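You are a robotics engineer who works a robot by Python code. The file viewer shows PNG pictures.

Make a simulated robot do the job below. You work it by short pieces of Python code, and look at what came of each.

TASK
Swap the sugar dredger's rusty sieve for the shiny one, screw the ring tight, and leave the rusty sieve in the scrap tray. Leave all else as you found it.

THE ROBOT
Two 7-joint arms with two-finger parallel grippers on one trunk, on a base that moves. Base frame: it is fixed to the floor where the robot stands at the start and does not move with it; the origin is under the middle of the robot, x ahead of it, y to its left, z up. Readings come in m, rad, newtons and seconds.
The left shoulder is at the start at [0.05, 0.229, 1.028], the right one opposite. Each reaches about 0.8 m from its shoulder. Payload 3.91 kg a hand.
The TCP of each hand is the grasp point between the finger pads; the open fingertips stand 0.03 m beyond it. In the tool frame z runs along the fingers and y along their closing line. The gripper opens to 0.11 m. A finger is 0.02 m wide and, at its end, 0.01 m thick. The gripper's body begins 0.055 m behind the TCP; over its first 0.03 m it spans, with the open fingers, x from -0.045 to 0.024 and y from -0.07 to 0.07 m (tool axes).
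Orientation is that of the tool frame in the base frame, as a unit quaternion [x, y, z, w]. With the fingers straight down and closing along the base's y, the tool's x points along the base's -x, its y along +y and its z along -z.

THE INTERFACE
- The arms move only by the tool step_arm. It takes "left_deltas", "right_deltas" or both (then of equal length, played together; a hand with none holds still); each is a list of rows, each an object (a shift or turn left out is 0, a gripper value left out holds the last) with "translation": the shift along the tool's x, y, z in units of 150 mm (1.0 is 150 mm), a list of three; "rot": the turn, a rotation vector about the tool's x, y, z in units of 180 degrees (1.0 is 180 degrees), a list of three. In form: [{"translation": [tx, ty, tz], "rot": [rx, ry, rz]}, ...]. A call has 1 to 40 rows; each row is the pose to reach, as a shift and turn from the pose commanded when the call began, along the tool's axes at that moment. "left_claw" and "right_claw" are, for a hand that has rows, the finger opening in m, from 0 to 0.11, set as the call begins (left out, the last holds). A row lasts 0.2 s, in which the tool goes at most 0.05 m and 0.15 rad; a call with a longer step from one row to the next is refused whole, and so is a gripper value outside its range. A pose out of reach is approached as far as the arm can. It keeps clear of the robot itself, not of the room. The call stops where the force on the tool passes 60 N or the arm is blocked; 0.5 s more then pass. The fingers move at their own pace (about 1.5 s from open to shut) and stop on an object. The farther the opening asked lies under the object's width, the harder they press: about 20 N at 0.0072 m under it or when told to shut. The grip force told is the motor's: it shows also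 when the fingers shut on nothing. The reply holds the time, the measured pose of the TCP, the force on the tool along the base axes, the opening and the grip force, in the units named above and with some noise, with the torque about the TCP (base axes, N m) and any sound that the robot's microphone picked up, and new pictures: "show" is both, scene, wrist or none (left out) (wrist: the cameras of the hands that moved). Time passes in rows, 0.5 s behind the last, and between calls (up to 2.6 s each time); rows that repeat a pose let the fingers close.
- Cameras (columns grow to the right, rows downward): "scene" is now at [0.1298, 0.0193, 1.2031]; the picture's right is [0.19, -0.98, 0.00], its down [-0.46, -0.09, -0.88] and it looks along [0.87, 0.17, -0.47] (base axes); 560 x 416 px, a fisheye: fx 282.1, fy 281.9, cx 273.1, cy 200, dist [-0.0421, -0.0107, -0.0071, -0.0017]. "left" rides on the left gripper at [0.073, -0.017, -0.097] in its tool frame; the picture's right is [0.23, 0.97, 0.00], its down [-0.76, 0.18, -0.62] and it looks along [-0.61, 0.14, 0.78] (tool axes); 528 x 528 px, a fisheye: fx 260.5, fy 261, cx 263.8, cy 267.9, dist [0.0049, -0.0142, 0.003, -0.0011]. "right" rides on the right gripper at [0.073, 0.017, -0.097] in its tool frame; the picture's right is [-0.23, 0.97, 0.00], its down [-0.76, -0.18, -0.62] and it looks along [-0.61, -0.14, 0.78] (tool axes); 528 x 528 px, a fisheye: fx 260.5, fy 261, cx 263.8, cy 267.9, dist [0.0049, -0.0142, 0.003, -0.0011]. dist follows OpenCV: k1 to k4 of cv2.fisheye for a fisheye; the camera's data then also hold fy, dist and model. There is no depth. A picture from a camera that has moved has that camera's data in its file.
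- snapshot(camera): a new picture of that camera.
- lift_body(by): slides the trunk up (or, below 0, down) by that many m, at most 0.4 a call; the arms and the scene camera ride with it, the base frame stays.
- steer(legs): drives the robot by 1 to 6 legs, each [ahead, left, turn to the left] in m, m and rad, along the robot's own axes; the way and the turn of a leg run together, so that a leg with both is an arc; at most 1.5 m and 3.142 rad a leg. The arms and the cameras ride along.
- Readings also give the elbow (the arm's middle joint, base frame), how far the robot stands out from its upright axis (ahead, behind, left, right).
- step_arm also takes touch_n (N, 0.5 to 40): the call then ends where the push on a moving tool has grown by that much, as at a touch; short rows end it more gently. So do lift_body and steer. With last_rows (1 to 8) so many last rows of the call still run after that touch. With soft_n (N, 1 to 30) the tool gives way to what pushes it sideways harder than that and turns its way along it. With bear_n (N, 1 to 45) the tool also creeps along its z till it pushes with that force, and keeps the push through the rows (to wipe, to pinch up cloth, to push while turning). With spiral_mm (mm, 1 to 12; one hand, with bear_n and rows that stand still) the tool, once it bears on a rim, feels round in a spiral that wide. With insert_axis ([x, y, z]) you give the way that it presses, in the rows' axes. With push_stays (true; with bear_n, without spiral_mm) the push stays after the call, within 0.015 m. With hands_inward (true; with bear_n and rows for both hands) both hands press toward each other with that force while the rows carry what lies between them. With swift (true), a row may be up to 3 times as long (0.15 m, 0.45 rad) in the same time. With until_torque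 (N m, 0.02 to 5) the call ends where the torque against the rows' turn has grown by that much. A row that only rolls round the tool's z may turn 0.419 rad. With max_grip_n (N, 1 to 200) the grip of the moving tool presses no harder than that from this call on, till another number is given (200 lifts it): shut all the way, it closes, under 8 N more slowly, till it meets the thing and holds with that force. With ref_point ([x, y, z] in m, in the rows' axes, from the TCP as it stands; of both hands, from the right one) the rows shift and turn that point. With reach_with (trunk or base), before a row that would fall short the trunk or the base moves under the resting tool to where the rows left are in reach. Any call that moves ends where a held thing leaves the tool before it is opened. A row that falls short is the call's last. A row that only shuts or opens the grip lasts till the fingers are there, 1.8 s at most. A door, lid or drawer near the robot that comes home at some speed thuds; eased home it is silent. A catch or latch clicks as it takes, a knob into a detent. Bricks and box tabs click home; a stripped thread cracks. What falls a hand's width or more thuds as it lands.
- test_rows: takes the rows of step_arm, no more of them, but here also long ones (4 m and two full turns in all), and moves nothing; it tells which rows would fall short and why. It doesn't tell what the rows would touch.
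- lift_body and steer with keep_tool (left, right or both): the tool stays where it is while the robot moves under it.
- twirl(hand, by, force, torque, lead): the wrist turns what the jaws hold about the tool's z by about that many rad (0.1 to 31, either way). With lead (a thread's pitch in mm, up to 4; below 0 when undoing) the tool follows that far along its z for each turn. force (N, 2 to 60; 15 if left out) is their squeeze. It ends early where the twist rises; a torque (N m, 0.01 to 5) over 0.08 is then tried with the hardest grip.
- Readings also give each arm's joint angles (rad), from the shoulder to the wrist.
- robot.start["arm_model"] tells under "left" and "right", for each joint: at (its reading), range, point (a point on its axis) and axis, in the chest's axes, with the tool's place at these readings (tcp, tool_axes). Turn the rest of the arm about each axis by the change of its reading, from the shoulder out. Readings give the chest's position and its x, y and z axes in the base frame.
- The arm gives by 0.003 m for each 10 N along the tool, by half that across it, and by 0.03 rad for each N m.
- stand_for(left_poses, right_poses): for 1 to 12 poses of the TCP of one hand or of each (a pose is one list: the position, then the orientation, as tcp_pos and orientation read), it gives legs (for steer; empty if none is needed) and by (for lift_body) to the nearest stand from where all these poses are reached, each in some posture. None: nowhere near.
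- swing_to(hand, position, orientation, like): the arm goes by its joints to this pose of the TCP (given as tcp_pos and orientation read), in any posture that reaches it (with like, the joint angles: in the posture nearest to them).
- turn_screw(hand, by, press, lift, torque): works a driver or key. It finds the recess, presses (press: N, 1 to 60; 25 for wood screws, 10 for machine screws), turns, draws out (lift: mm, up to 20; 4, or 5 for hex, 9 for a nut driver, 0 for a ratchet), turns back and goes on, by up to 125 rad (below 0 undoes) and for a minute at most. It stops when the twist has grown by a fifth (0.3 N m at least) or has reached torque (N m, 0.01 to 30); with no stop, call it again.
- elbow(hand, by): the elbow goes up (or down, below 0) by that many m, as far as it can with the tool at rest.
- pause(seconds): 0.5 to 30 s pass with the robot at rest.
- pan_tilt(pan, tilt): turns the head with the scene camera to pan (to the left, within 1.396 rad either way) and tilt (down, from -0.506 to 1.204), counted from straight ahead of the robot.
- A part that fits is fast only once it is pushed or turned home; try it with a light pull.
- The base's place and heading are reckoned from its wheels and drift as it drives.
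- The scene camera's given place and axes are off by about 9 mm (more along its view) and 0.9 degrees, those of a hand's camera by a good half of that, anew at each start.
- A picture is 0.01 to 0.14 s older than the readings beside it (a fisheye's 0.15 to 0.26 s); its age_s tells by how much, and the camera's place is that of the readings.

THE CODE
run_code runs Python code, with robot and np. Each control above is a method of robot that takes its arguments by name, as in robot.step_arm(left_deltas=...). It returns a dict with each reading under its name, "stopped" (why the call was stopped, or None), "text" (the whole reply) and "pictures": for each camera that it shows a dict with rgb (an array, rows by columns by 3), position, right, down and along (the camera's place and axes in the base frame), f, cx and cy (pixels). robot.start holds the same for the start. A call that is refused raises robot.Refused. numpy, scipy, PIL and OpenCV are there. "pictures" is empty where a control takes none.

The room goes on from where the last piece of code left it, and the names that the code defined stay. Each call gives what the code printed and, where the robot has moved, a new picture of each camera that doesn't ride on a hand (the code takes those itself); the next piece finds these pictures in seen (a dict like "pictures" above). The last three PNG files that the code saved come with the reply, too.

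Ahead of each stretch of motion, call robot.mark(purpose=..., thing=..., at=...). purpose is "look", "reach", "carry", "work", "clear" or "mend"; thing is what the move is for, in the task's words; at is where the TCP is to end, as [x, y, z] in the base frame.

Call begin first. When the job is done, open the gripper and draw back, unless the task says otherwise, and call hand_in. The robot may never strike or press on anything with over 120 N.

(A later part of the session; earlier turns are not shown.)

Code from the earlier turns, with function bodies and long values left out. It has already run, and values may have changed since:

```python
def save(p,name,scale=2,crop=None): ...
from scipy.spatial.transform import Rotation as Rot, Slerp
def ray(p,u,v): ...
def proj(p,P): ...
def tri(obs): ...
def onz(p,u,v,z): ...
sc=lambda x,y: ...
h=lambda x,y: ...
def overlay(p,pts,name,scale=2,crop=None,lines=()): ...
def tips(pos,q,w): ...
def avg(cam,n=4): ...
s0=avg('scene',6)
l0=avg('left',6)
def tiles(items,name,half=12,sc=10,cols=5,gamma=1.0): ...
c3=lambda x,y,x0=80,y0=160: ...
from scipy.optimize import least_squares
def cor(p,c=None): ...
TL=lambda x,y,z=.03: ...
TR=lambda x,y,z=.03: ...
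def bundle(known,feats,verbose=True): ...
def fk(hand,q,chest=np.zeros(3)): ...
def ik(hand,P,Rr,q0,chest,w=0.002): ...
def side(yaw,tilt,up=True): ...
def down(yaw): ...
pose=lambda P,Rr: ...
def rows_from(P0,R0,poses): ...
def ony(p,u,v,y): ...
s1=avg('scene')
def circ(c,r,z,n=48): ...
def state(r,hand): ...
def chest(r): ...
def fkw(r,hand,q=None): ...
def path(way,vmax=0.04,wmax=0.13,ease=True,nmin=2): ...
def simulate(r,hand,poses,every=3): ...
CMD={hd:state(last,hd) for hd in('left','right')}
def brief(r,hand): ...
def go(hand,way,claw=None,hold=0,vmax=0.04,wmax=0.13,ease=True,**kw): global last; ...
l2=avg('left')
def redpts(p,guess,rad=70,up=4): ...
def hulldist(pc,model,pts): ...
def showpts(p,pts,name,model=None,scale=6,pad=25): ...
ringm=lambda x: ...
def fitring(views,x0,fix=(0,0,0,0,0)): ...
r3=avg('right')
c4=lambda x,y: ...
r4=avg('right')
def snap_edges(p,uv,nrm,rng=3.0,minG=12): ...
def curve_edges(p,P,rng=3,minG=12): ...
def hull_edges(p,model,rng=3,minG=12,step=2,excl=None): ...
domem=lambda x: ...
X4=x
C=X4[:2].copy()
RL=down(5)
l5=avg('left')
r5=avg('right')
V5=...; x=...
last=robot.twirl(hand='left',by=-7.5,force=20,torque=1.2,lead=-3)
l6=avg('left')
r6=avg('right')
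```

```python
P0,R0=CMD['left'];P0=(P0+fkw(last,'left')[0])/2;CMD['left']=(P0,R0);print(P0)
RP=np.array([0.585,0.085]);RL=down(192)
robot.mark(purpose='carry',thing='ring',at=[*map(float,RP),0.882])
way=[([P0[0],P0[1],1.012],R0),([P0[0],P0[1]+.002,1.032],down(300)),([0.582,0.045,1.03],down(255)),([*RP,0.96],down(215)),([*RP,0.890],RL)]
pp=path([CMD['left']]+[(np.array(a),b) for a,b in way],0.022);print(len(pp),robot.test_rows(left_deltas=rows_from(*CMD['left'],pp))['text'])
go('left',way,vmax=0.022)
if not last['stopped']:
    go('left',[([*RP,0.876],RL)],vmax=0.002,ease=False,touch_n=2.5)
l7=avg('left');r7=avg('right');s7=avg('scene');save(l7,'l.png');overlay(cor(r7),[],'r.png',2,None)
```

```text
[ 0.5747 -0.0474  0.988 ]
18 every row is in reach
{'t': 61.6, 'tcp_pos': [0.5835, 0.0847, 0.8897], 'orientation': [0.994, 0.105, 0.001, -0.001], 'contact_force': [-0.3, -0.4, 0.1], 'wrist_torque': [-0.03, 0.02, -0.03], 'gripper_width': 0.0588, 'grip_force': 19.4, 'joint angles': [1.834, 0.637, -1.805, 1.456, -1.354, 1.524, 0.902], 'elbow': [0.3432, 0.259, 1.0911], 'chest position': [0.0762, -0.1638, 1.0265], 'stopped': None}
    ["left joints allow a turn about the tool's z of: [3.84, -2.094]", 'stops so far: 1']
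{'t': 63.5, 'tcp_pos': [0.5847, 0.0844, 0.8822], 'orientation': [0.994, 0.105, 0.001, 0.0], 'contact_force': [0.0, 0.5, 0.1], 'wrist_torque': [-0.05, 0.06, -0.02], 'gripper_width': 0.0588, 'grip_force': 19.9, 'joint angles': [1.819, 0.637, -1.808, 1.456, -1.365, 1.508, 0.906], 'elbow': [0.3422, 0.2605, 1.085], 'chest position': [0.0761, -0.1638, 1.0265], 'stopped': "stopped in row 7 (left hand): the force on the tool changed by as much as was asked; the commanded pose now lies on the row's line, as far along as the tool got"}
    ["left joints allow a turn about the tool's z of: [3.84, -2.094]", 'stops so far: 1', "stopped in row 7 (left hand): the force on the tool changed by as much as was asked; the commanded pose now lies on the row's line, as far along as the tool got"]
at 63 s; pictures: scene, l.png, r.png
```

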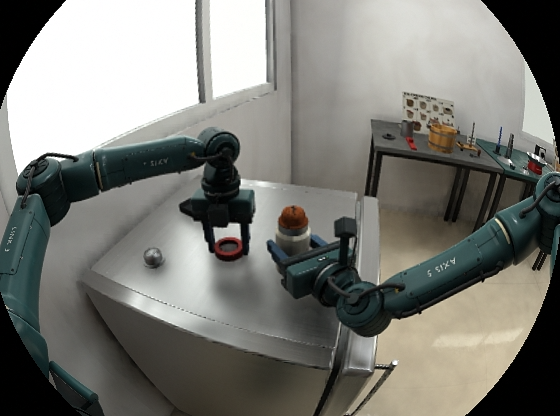

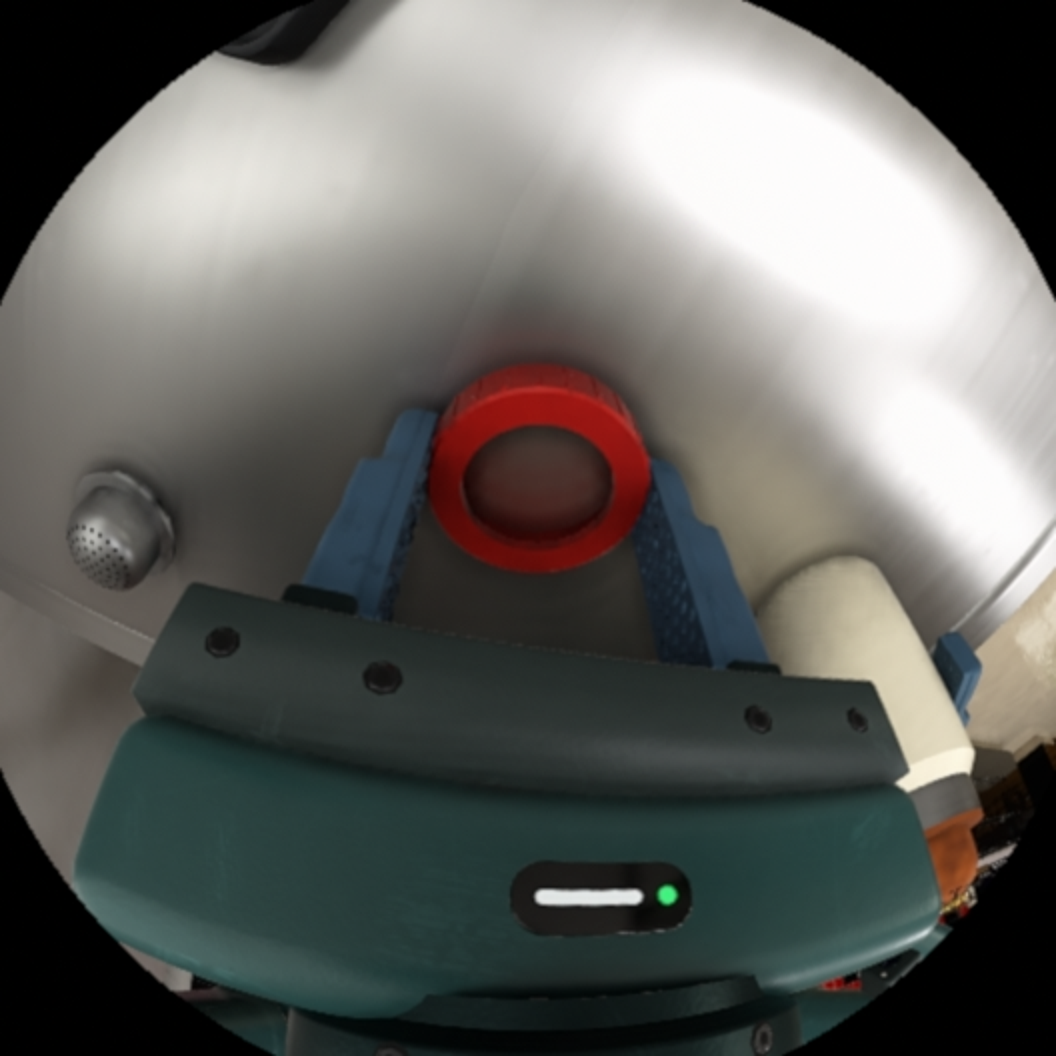

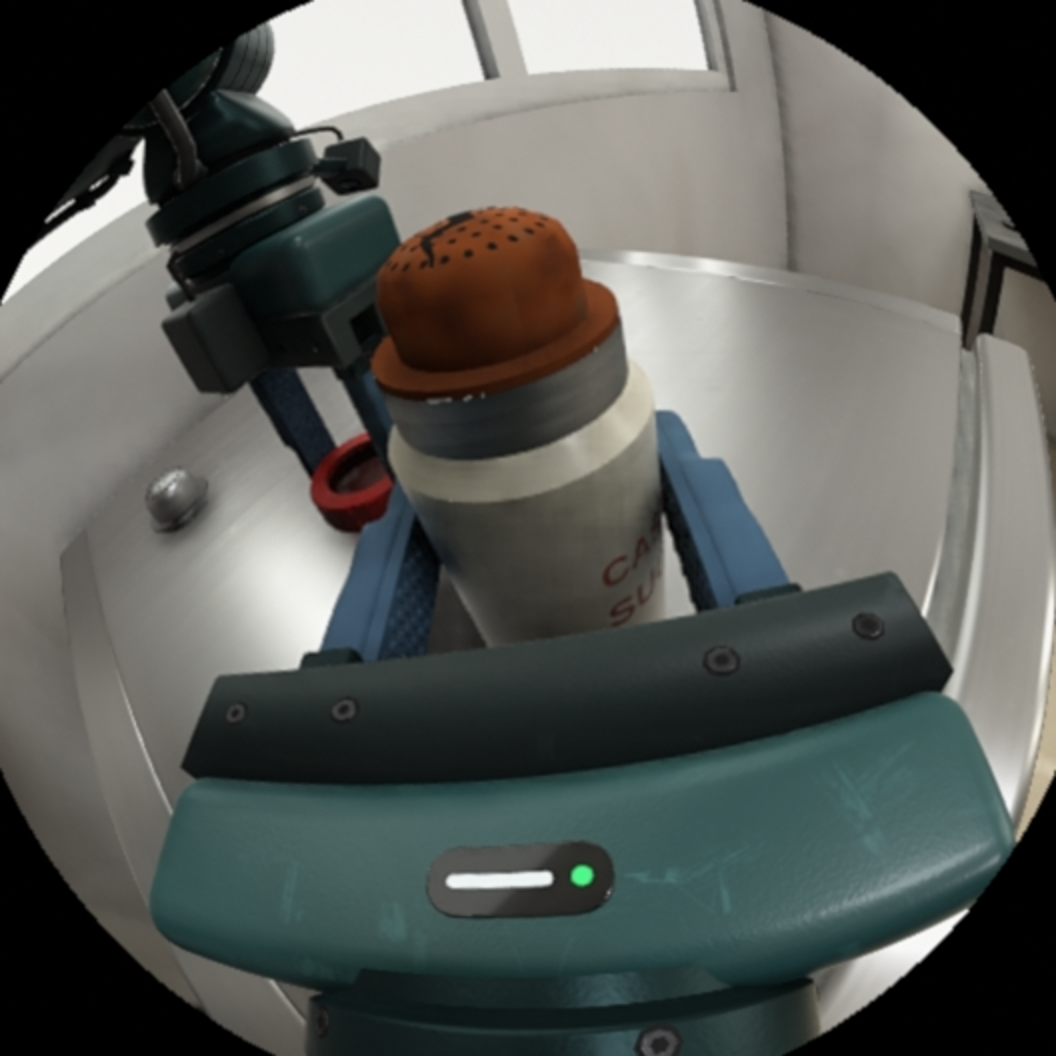

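```python
RING_TCP=(np.array([0.585,0.085,0.8822]),RL)
CMD['left']=RING_TCP
def fixed(p):
    q=dict(r4);q['rgb']=p['rgb'];return q
rr=fixed(r7)
m=[circ(C,.0252,.9573),circ(C,.0252,.9553),circ(C,.0187,.9573),circ(C,.0187,.973),circ(C,.0252,.943),circ(C,.002,.981)]
overlay(cor(rr),[],'r.png',6,(170,90,340,250),m)
views={'l0':(l0,[h(568,452),h(657,507),h(580,596),h(495,558)]),'s0':(s0,[sc(333,320),sc(206,290),sc(313,211),sc(429,238)]),
 's1':(s1,[(170+395/12-.5,178+478/12-.5),(170+100/12-.5,178+335/12-.5),(170+495/12-.5,178+105/12-.5),(170+797/12-.5,178+210/12-.5)])}
for k,(p,uv) in views.items():
    Q=np.array([onz(cor(p),*a,0.870) for a in uv]);print(k,Q[:,:2].round(3).tolist(),Q.mean(0))
def rect(c,a,b,yaw,z,n=10):
    k=np.array([[-a,-b],[a,-b],[a,b],[-a,b],[-a,-b]])/2;P=np.vstack([np.linspace(k[i],k[i+1],n) for i in range(4)])
    return Rot.from_euler('z',yaw,degrees=True).apply(np.c_[P,np.zeros(len(P))])+[c[0],c[1],z]
TC=np.array([0.735,0.212]);tm=[rect(TC,.125,.10,-17,.87),rect(TC,.125,.10,-17,.85)]
overlay(cor(l2),[],'l.png',6,(290,200,410,310),tm);overlay(cor(r3),[],'r2.png',6,(15,205,135,335),tm)
def tilt(yaw,t): return Rot.from_rotvec(np.radians(t)*np.array([np.sin(np.radians(yaw-180)),-np.cos(np.radians(yaw-180)),0]))*down(yaw)
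for yaw in(180,192):
  for t in(0,10,15,20):
    R_=tilt(yaw,t);P=np.array([0.722,0.215,0.868])-0.022*R_.apply([0,0,1])
    print(yaw,t,R_.apply([0,0,1]),robot.test_rows(left_deltas=rows_from(*CMD['left'],[(P+[-.03,-.03,.07],R_),(P,R_)]))['text']);simulate(last,'left',[(P,R_)])
```

```text
l0 [[0.655, 0.184], [0.688, 0.272], [0.804, 0.237], [0.775, 0.148]] [0.7304 0.2103 0.87  ]
s0 [[0.674, 0.186], [0.695, 0.276], [0.821, 0.242], [0.792, 0.151]] [0.7456 0.2139 0.87  ]
s1 [[0.663, 0.186], [0.695, 0.28], [0.819, 0.248], [0.789, 0.155]] [0.7414 0.2174 0.87  ]
180 0 [ 0.  0. -1.] left hand would fall short: row 2 (row 2: the arm is stretched; short by 0.072 m and 0.0 rad; no clear posture reaches the last pose from here; it does with the base 0.1 m ahead and 0.0 to the left; it does with the tool turned by [0.367, -0.367, 0.0] rad about the base axes; with reach_with the robot looks for a place from which the rows are in reach)
0 [0.722 0.215 0.89 ] 0.0216 [ 1.67  0.2  -1.79  0.13 -1.36  1.6  -0.17] [0.41 0.14 1.05]
180 10 [ 0.1736  0.     -0.9848] every row is in reach
0 [0.718 0.215 0.89 ] 0.0001 [ 1.71  0.39 -1.78  0.5  -1.38  1.43  0.  ] [0.39 0.2  1.06]
180 15 [ 0.2588  0.     -0.9659] every row is in reach
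0 [0.716 0.215 0.889] 0.0001 [ 1.73  0.52 -1.78  0.74 -1.42  1.32  0.12] [0.37 0.23 1.07]
180 20 [ 0.342   0.     -0.9397] every row is in reach
0 [0.714 0.215 0.889] 0.0 [ 1.74  0.61 -1.78  0.91 -1.46  1.22  0.21] [0.35 0.25 1.07]
192 0 [ 0.  0. -1.] left hand would fall short: row 2 (row 2: the arm is stretched; short by 0.072 m and 0.0 rad; no clear posture reaches the last pose from here; it does with the base 0.1 m ahead and 0.0 to the left; it does with the tool turned by [0.105, -0.506, 0.0] rad about the base axes; with reach_with the robot looks for a place from which the rows are in reach)
0 [0.722 0.215 0.89 ] 0.0216 [ 1.67  0.2  -1.79  0.13 -1.36  1.6   0.04] [0.41 0.14 1.05]
192 10 [ 0.1699  0.0361 -0.9848] every row is in reach
0 [0.718 0.214 0.89 ] 0.0001 [ 1.71  0.39 -1.8   0.52 -1.39  1.43  0.24] [0.39 0.2  1.06]
192 15 [ 0.2532  0.0538 -0.9659] every row is in reach
0 [0.716 0.214 0.889] 0.0001 [ 1.74  0.5  -1.81  0.76 -1.45  1.32  0.36] [0.37 0.23 1.07]
192 20 [ 0.3345  0.0711 -0.9397] every row is in reach
0 [0.715 0.213 0.889] 0.0 [ 1.76  0.59 -1.82  0.93 -1.51  1.23  0.46] [0.35 0.25 1.07]
at 63 s; pictures: scene, r.png, l.png, r2.png
```

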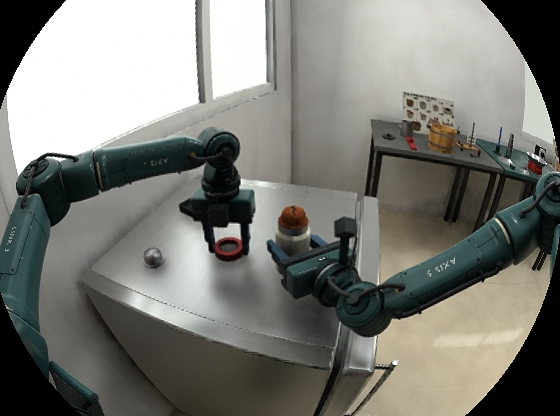

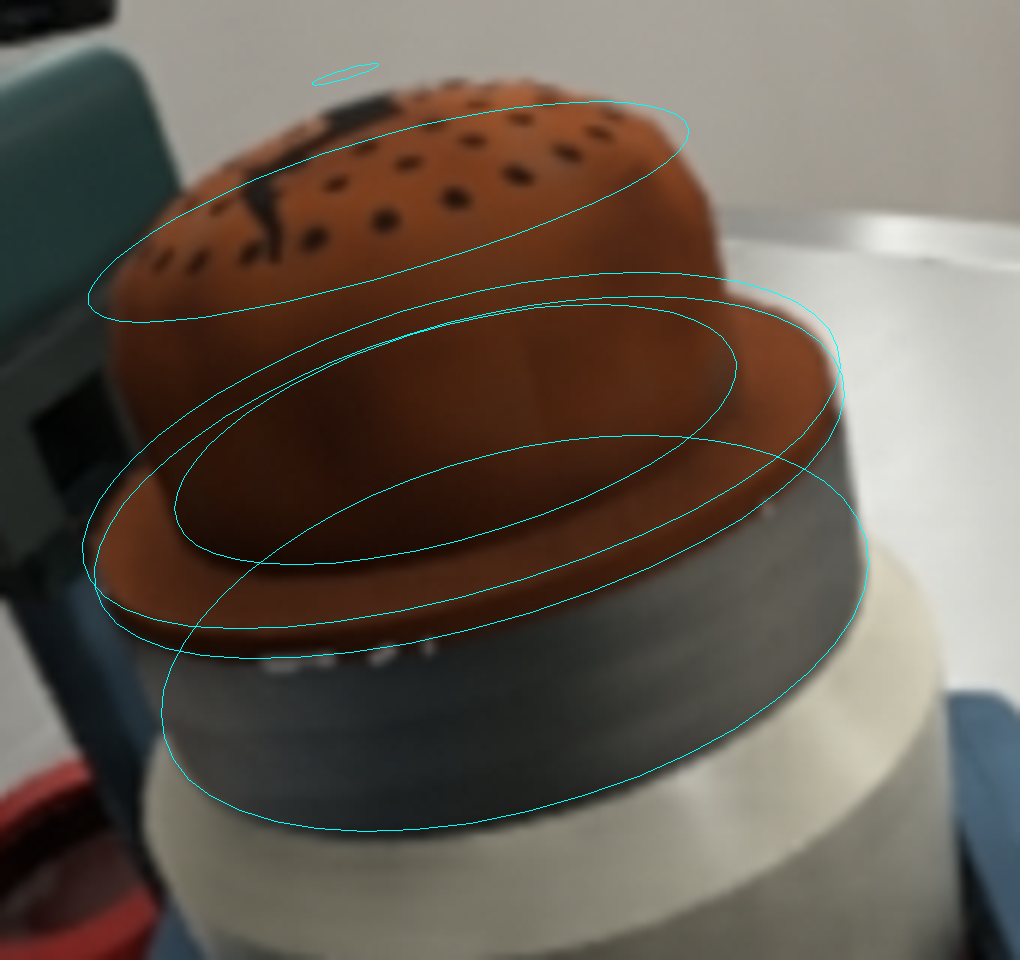

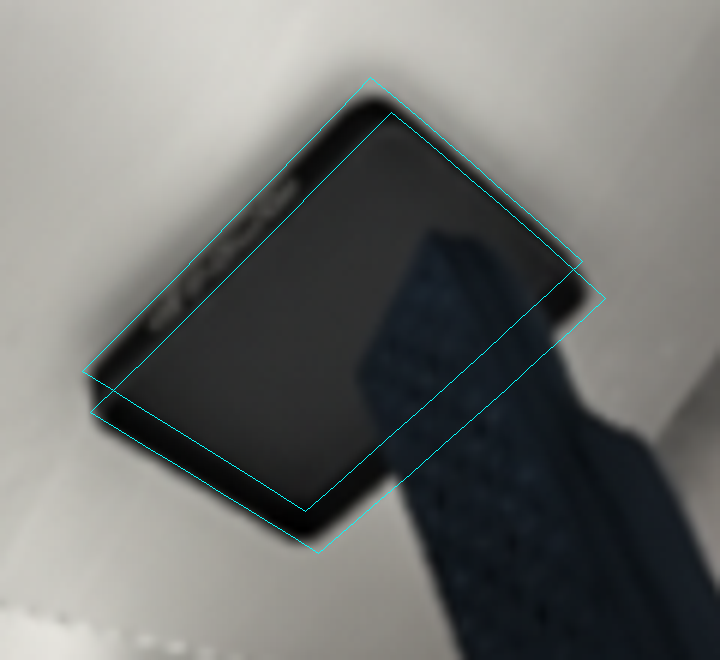

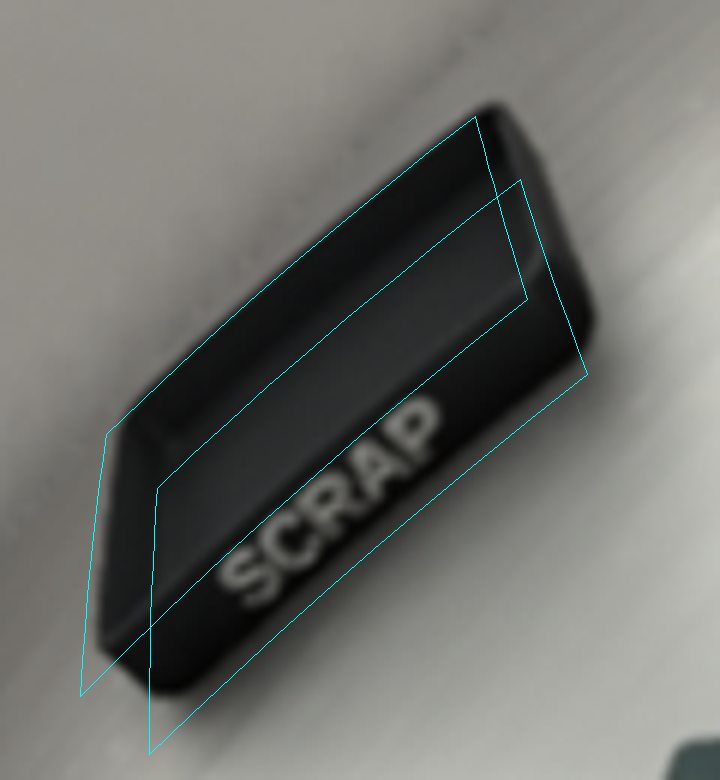

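```python
robot.mark(purpose='clear',thing='ring',at=[*map(float,RP),0.8822])
go('left',[],claw=0.07,hold=1)
l8=avg('left',2)
RT=tilt(192,14);zt=RT.apply([0,0,1]);GS=np.r_[C,0.965]-0.0255*zt
robot.mark(purpose='reach',thing='rusty sieve',at=list(map(float,GS)))
go('left',[([*RP,0.93],RL),([0.582,0.07,1.01],tilt(192,5)),([0.574,0.005,1.04],tilt(192,11)),(GS+[0,0,0.032],RT),(GS,RT)],vmax=0.028)
l9=avg('left');r9=avg('right')
sm=[circ(C,.0252,.9565),circ(C,.0187,.9565),circ(C,.0187,.969)]
overlay(cor(l9),[],'l.png',2,None,sm);overlay(cor(fixed(r9)),tips(CMD['left'][0],RT.as_quat(),last['left_gripper_width']),'r.png',2,None,sm)
```

```text
{'t': 64.0, 'tcp_pos': [0.5848, 0.0845, 0.8821], 'orientation': [0.994, 0.105, 0.001, 0.0], 'contact_force': [-1.0, -0.2, -0.9], 'wrist_torque': [-0.01, -0.02, 0.0], 'gripper_width': 0.0694, 'grip_force': 0.0, 'joint angles': [1.819, 0.635, -1.808, 1.456, -1.365, 1.508, 0.906], 'elbow': [0.3422, 0.2605, 1.085], 'chest position': [0.0762, -0.1638, 1.0265], 'stopped': None}
    ['left_mean force: [0.19, -0.15, 0.0]', 'right_mean force: [-0.08, 0.17, -1.96]', "left joints allow a turn about the tool's z of: [3.84, -2.094]", 'stops so far: 1']
{'t': 67.0, 'tcp_pos': [0.5691, -0.0518, 0.99], 'orientation': [0.987, 0.107, 0.12, -0.011], 'contact_force': [-0.3, -0.1, 0.6], 'wrist_torque': [0.01, -0.01, -0.02], 'gripper_width': 0.0694, 'grip_force': 0.1, 'joint angles': [2.026, 0.382, -1.714, 1.552, -1.382, 1.536, 1.265], 'elbow': [0.362, 0.1931, 1.1535], 'chest position': [0.0762, -0.1638, 1.0262], 'stopped': None}
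    ["left joints allow a turn about the tool's z of: [4.189, -1.745]", 'stops so far: 1']
at 67 s; pictures: scene, l.png, r.png
```

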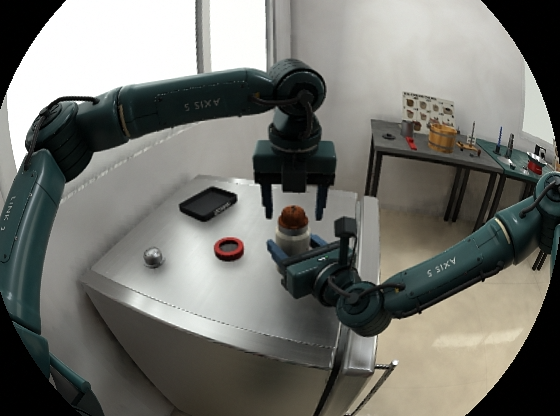

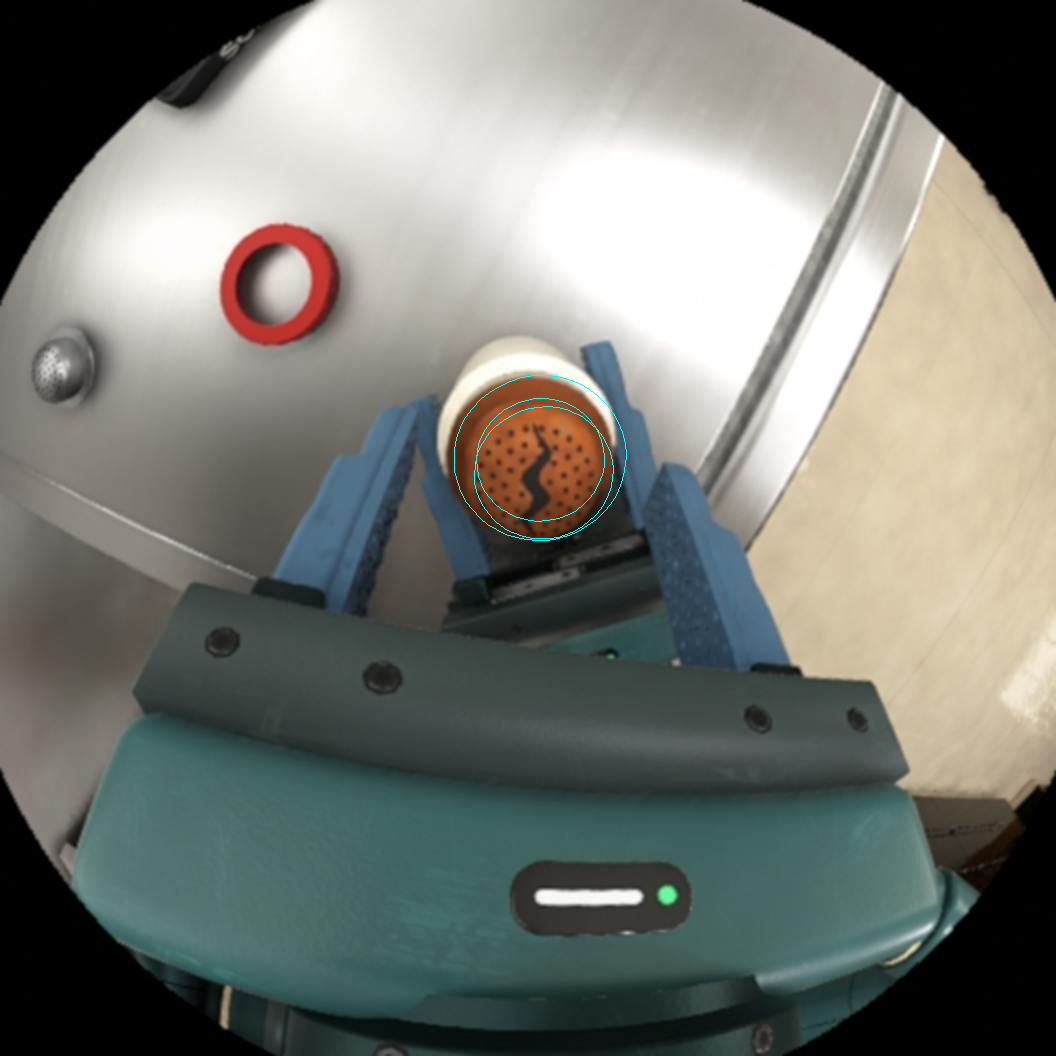

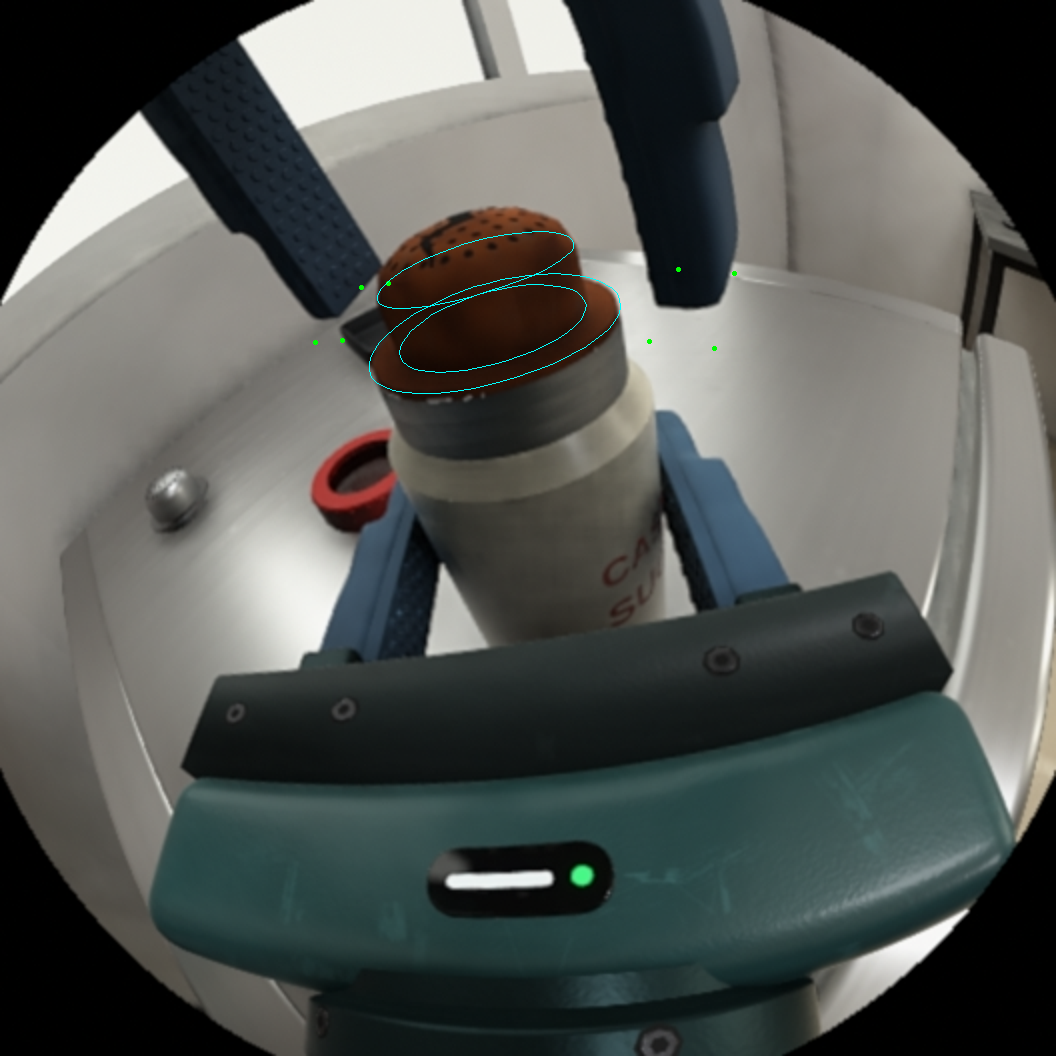

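```python
rr=fixed(r9);w=0.0694
tiles([(rr,*h(655,306)),(rr,*h(342,316)),(fixed(r5),*h(660,415))],'a.png',half=20,sc=8,cols=3,gamma=.6)
obs=[(h(655,306),RT.apply([-.01,w/2,.03])),(h(342,316),RT.apply([-.01,-w/2,.03]))]
s=least_squares(lambda P:np.concatenate([proj(cor(rr),P+o)[0]-uv for uv,o in obs]),GS);print('TCP seen by right cam',s.x,s.x-GS,s.fun)
def fitcirc(p,c,r,z,a0,a1,rng=4,fixz=False,minG=10):
    x=np.r_[c,z]
    for it in range(3):
        a=np.radians(np.linspace(a0,a1,60));P=np.c_[x[0]+r*np.cos(a),x[1]+r*np.sin(a),np.full(60,x[2])]
        e=curve_edges(p,P,rng if it==0 else 2,minG)
        s=least_squares(lambda y:np.r_[hulldist(cor(p),circ(y[:2],r,y[2],120),e),1e5*fixz*(y[2]-z)],x,loss='soft_l1',f_scale=.5,x_scale=.001);x=s.x
    return x,np.median(np.abs(s.fun)),e
x,e,pts=fitcirc(l9,C+[0,.002],.0248,.9565,-90,110);print('flange in left cam',x,e, 'cam-derived TCP',l9['position']-RT.apply([0.073,-0.017,-0.097]))
showpts(l9,pts,'l.png',[circ(x[:2],.0248,x[2])],6,40)
```

```text
TCP seen by right cam [ 0.5715 -0.0507  0.9947] [ 0.0023 -0.0003  0.0049] [-0.0073  0.1266 -0.0222 -0.1875]
flange in left cam [ 0.5738 -0.0464  0.9553] 0.18255298160157452 cam-derived TCP [ 0.569  -0.0492  0.9903]
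at 67 s; pictures: a.png, l.png
```

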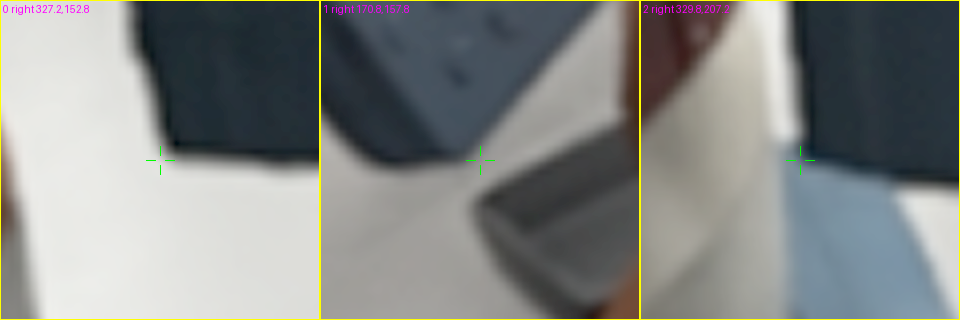

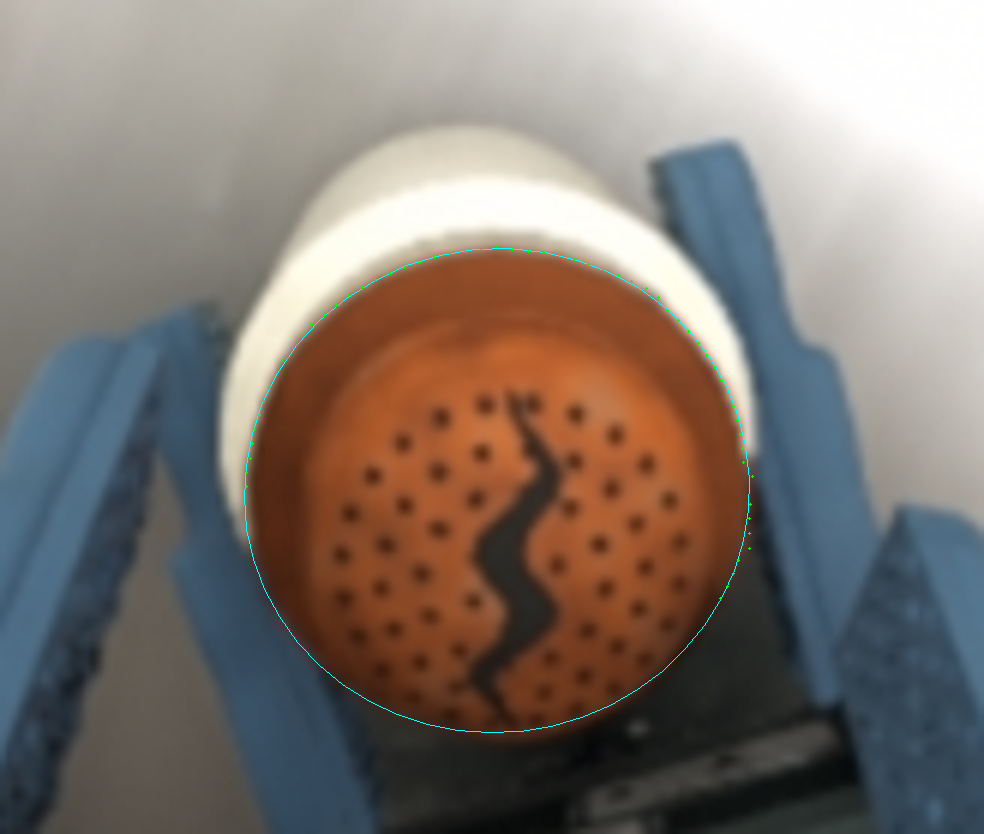

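```python
GS2=GS+[-.0015,.001,-.003]
robot.mark(purpose='reach',thing='rusty sieve',at=list(map(float,GS2)))
go('left',[(GS2,RT)],claw=0.0,hold=5,max_grip_n=14)
print(last['left_gripper_width'])
l10=avg('left',2);r10=avg('right',2);save(l10,'l.png');save(r10,'r.png')
```

```text
{'t': 68.4, 'tcp_pos': [0.5674, -0.0503, 0.9873], 'orientation': [0.987, 0.107, 0.12, -0.012], 'contact_force': [-0.3, 0.2, 0.3], 'wrist_torque': [0.0, 0.0, -0.04], 'gripper_width': 0.0491, 'grip_force': 12.0, 'joint angles': [2.023, 0.389, -1.716, 1.564, -1.386, 1.532, 1.272], 'elbow': [0.3619, 0.1925, 1.1522], 'chest position': [0.0762, -0.1638, 1.0262], 'stopped': None}
    ['left_mean force: [-0.22, -0.19, 0.38]', 'right_mean force: [0.21, -0.18, -2.41]', "left joints allow a turn about the tool's z of: [4.189, -1.745]", 'stops so far: 1']
0.0491
at 68 s; pictures: scene, l.png, r.png
```

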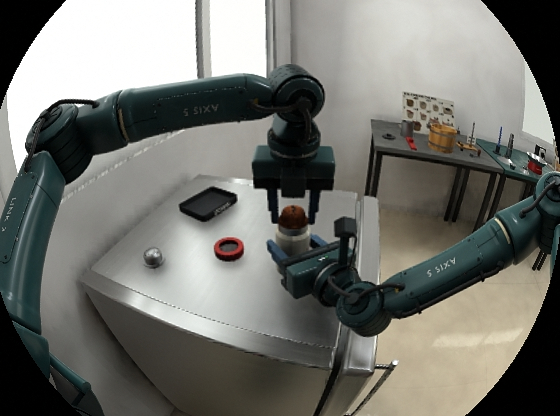

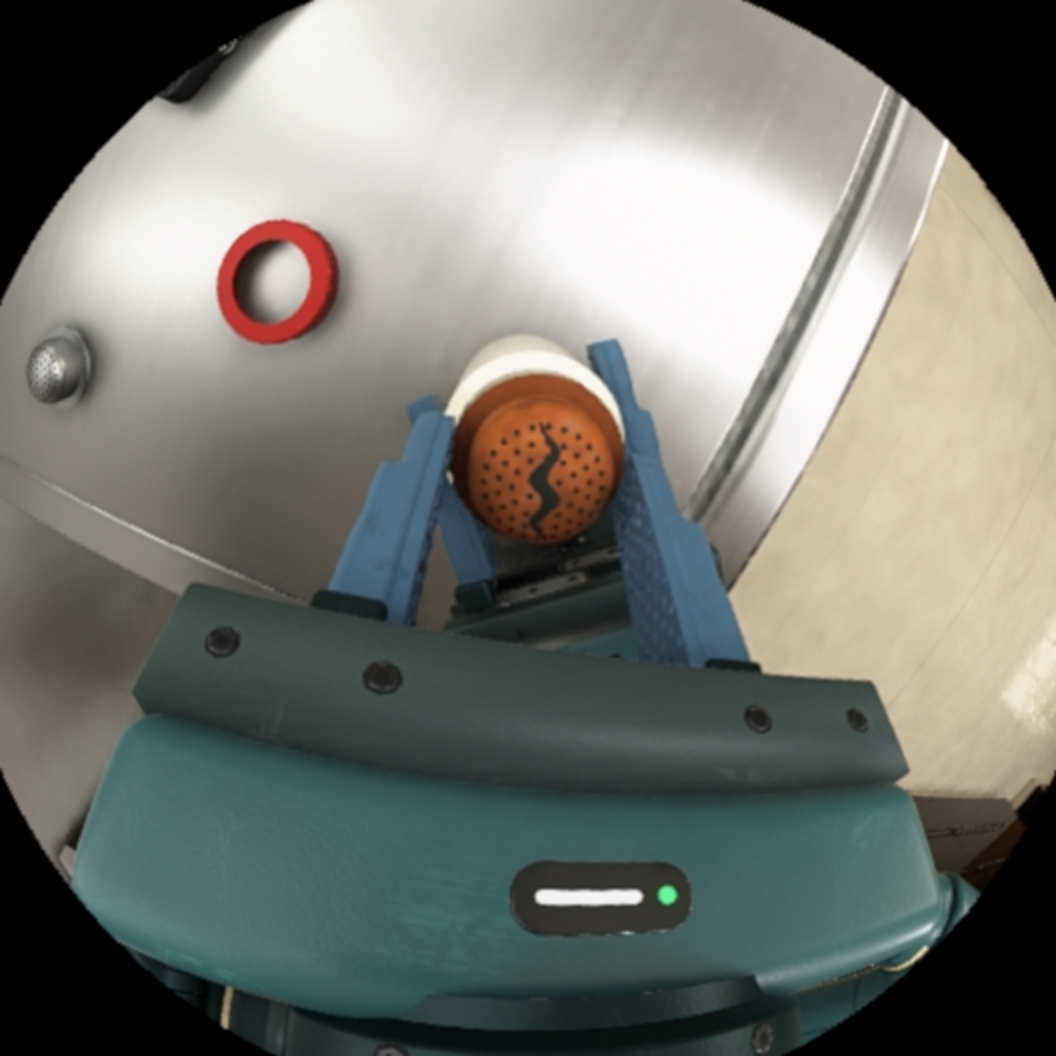

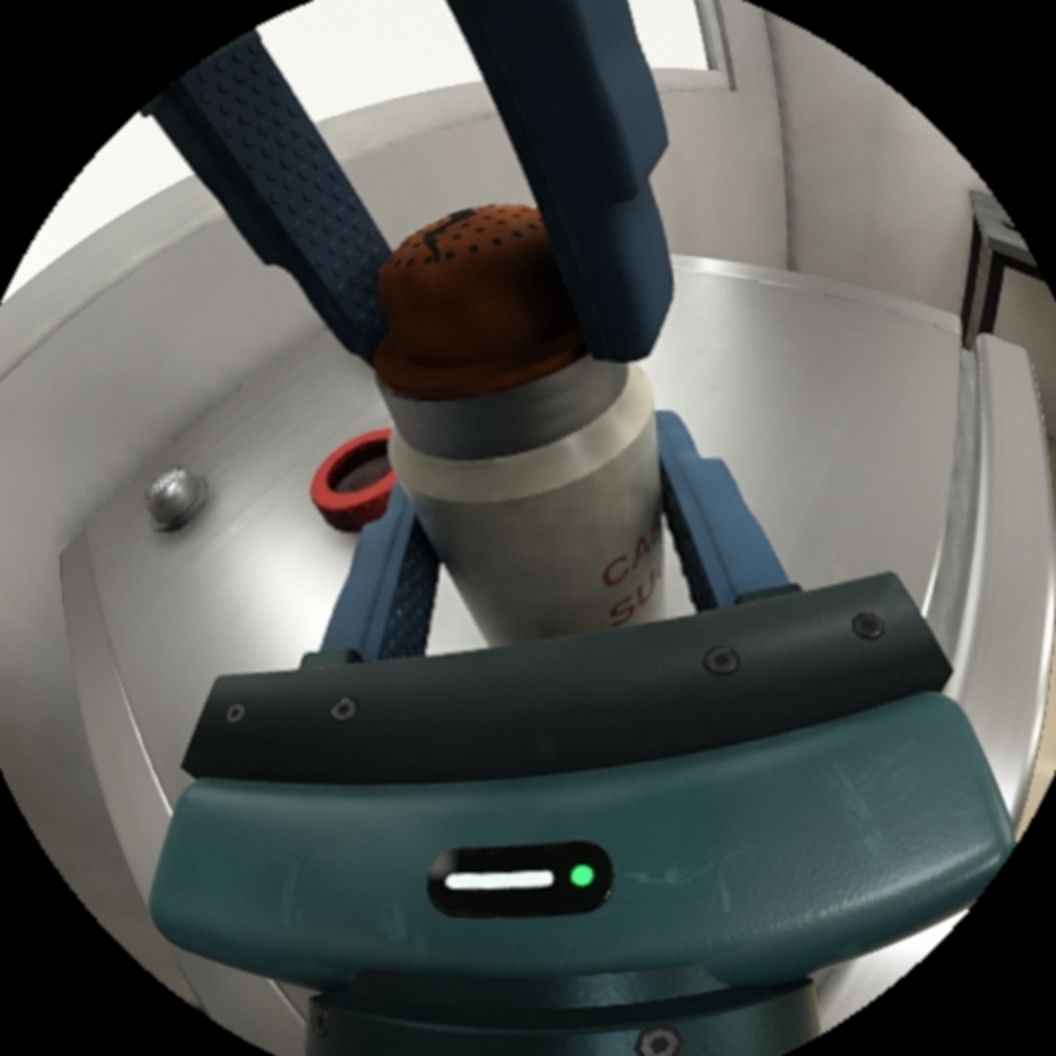

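```python
GS3=GS2+[0.0005,0,.003]
robot.mark(purpose='mend',thing='rusty sieve',at=list(map(float,GS3)))
last=robot.step_arm(left_deltas=rows_from(*CMD['left'],[(GS2+[0,0,.0002],RT),(GS3,RT)]),left_claw=0.055);CMD['left']=(GS3,RT);brief(last,'left')
go('left',[],claw=0.0,hold=1)
l10=avg('left',2);r10=avg('right',2);save(l10,'l.png');save(r10,'r.png')
```

```text
{'t': 69.7, 'tcp_pos': [0.5683, -0.0502, 0.989], 'orientation': [0.987, 0.107, 0.12, -0.012], 'contact_force': [0.0, -0.2, -0.3], 'wrist_torque': [0.0, 0.02, 0.0], 'gripper_width': 0.0549, 'grip_force': 0.0, 'joint angles': [2.026, 0.387, -1.714, 1.56, -1.382, 1.536, 1.269], 'elbow': [0.3597, 0.1931, 1.1521], 'chest position': [0.0762, -0.1638, 1.0262], 'stopped': None}
    ["left joints allow a turn about the tool's z of: [4.189, -1.745]", 'stops so far: 1']
{'t': 70.9, 'tcp_pos': [0.5682, -0.0503, 0.9895], 'orientation': [0.987, 0.107, 0.12, -0.012], 'contact_force': [0.3, 0.6, -0.5], 'wrist_torque': [0.0, -0.03, 0.0], 'gripper_width': 0.0375, 'grip_force': 12.6, 'joint angles': [2.026, 0.387, -1.712, 1.559, -1.382, 1.538, 1.269], 'elbow': [0.3597, 0.1931, 1.1521], 'chest position': [0.0762, -0.1638, 1.0262], 'stopped': None}
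    ['left_mean force: [-0.33, -0.23, 0.05]', 'right_mean force: [0.01, -0.19, -2.06]', "left joints allow a turn about the tool's z of: [4.189, -1.745]", 'stops so far: 1']
at 71 s; pictures: scene, l.png, r.png
```

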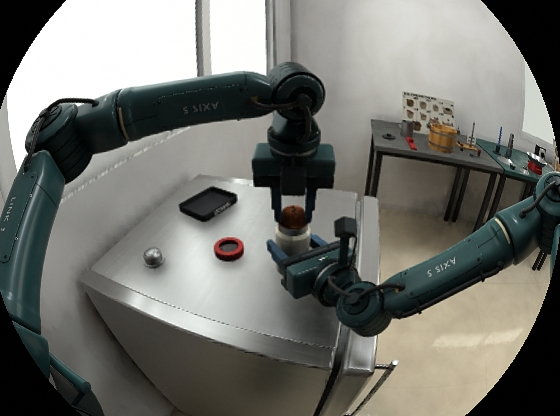

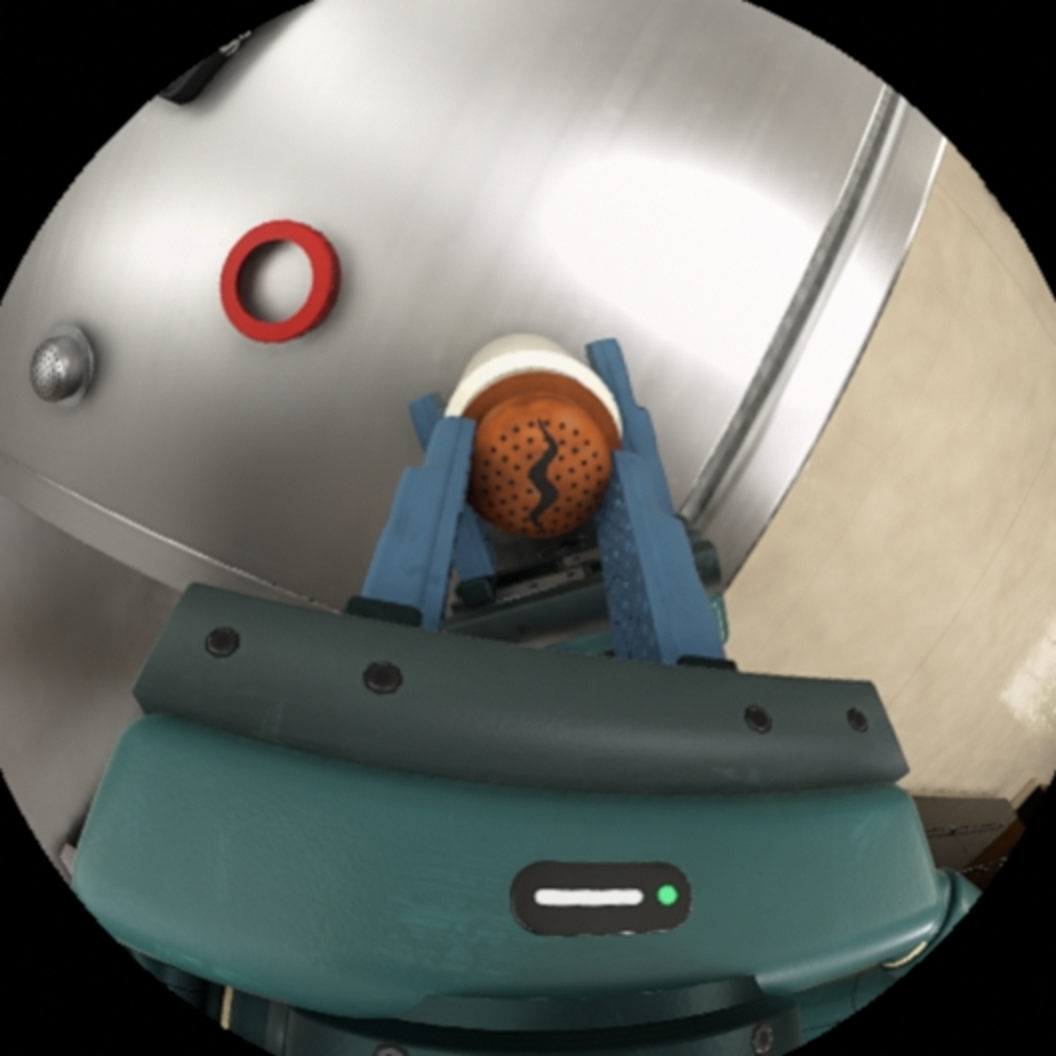

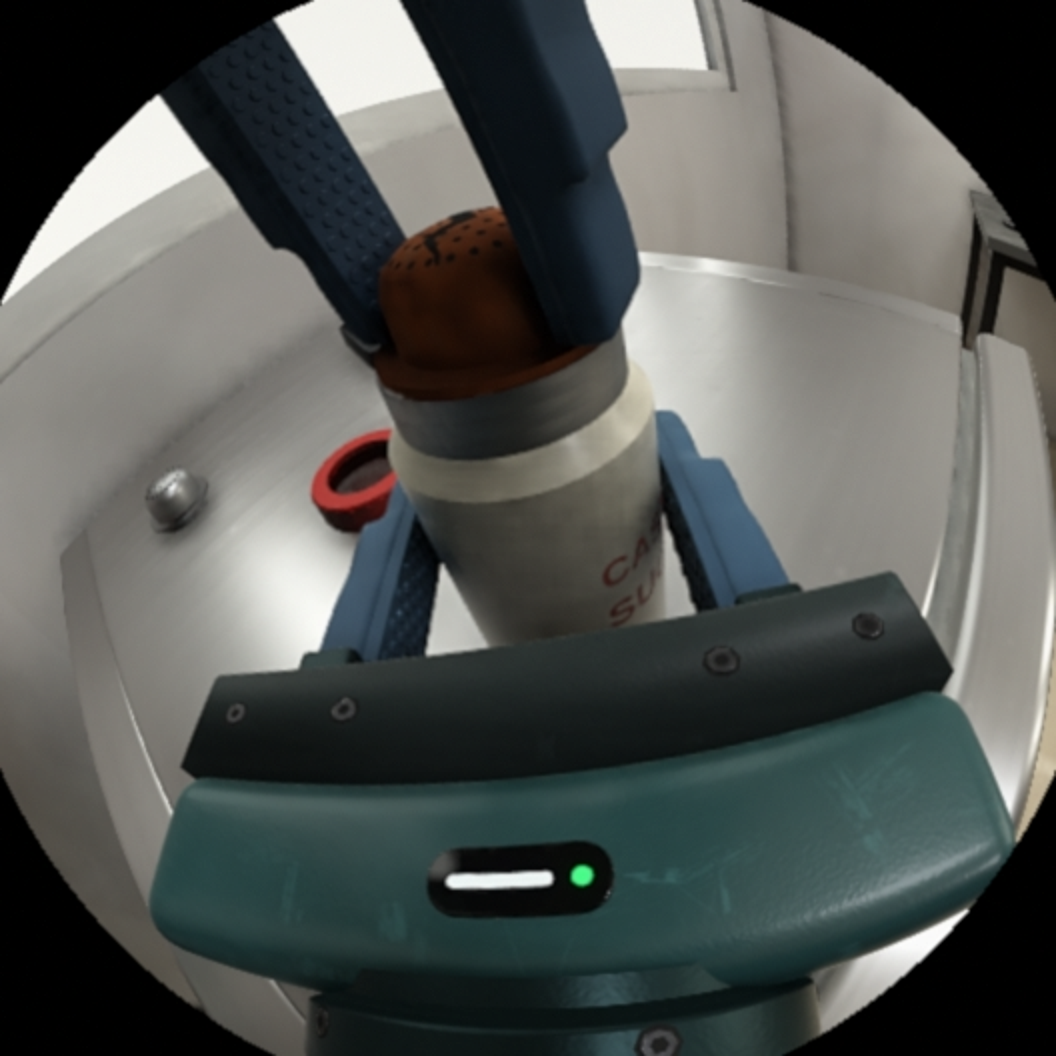

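```python
TP=np.array([0.728,0.217])+(GS3[:2]-C)
robot.mark(purpose='carry',thing='rusty sieve',at=[*map(float,TP),0.893])
go('left',[(GS3+[0,0,.02],RT),(GS3+[.003,.006,.04],RT),([0.62,0.04,1.02],RT),([TP[0]-.008,TP[1]-.014,0.95],RT),([*TP,0.912],RT)],vmax=0.025)
l11=avg('left');r11=avg('right');s11=avg('scene');save(l11,'l.png');save(r11,'r.png');save(s11,'s.png',6,(130,150,330,290))
```

```text
{'t': 74.8, 'tcp_pos': [0.7217, 0.2158, 0.9117], 'orientation': [0.987, 0.105, 0.121, -0.013], 'contact_force': [0.8, 0.9, 0.3], 'wrist_torque': [0.02, 0.03, 0.01], 'gripper_width': 0.0375, 'grip_force': 12.6, 'joint angles': [1.745, 0.452, -1.756, 0.641, -1.461, 1.396, 0.302], 'elbow': [0.3768, 0.2095, 1.0747], 'chest position': [0.0762, -0.1639, 1.0264], 'stopped': None}
    ["left joints allow a turn about the tool's z of: [3.316, -2.618]", 'stops so far: 1']
at 75 s; pictures: scene, l.png, r.png, s.png
```

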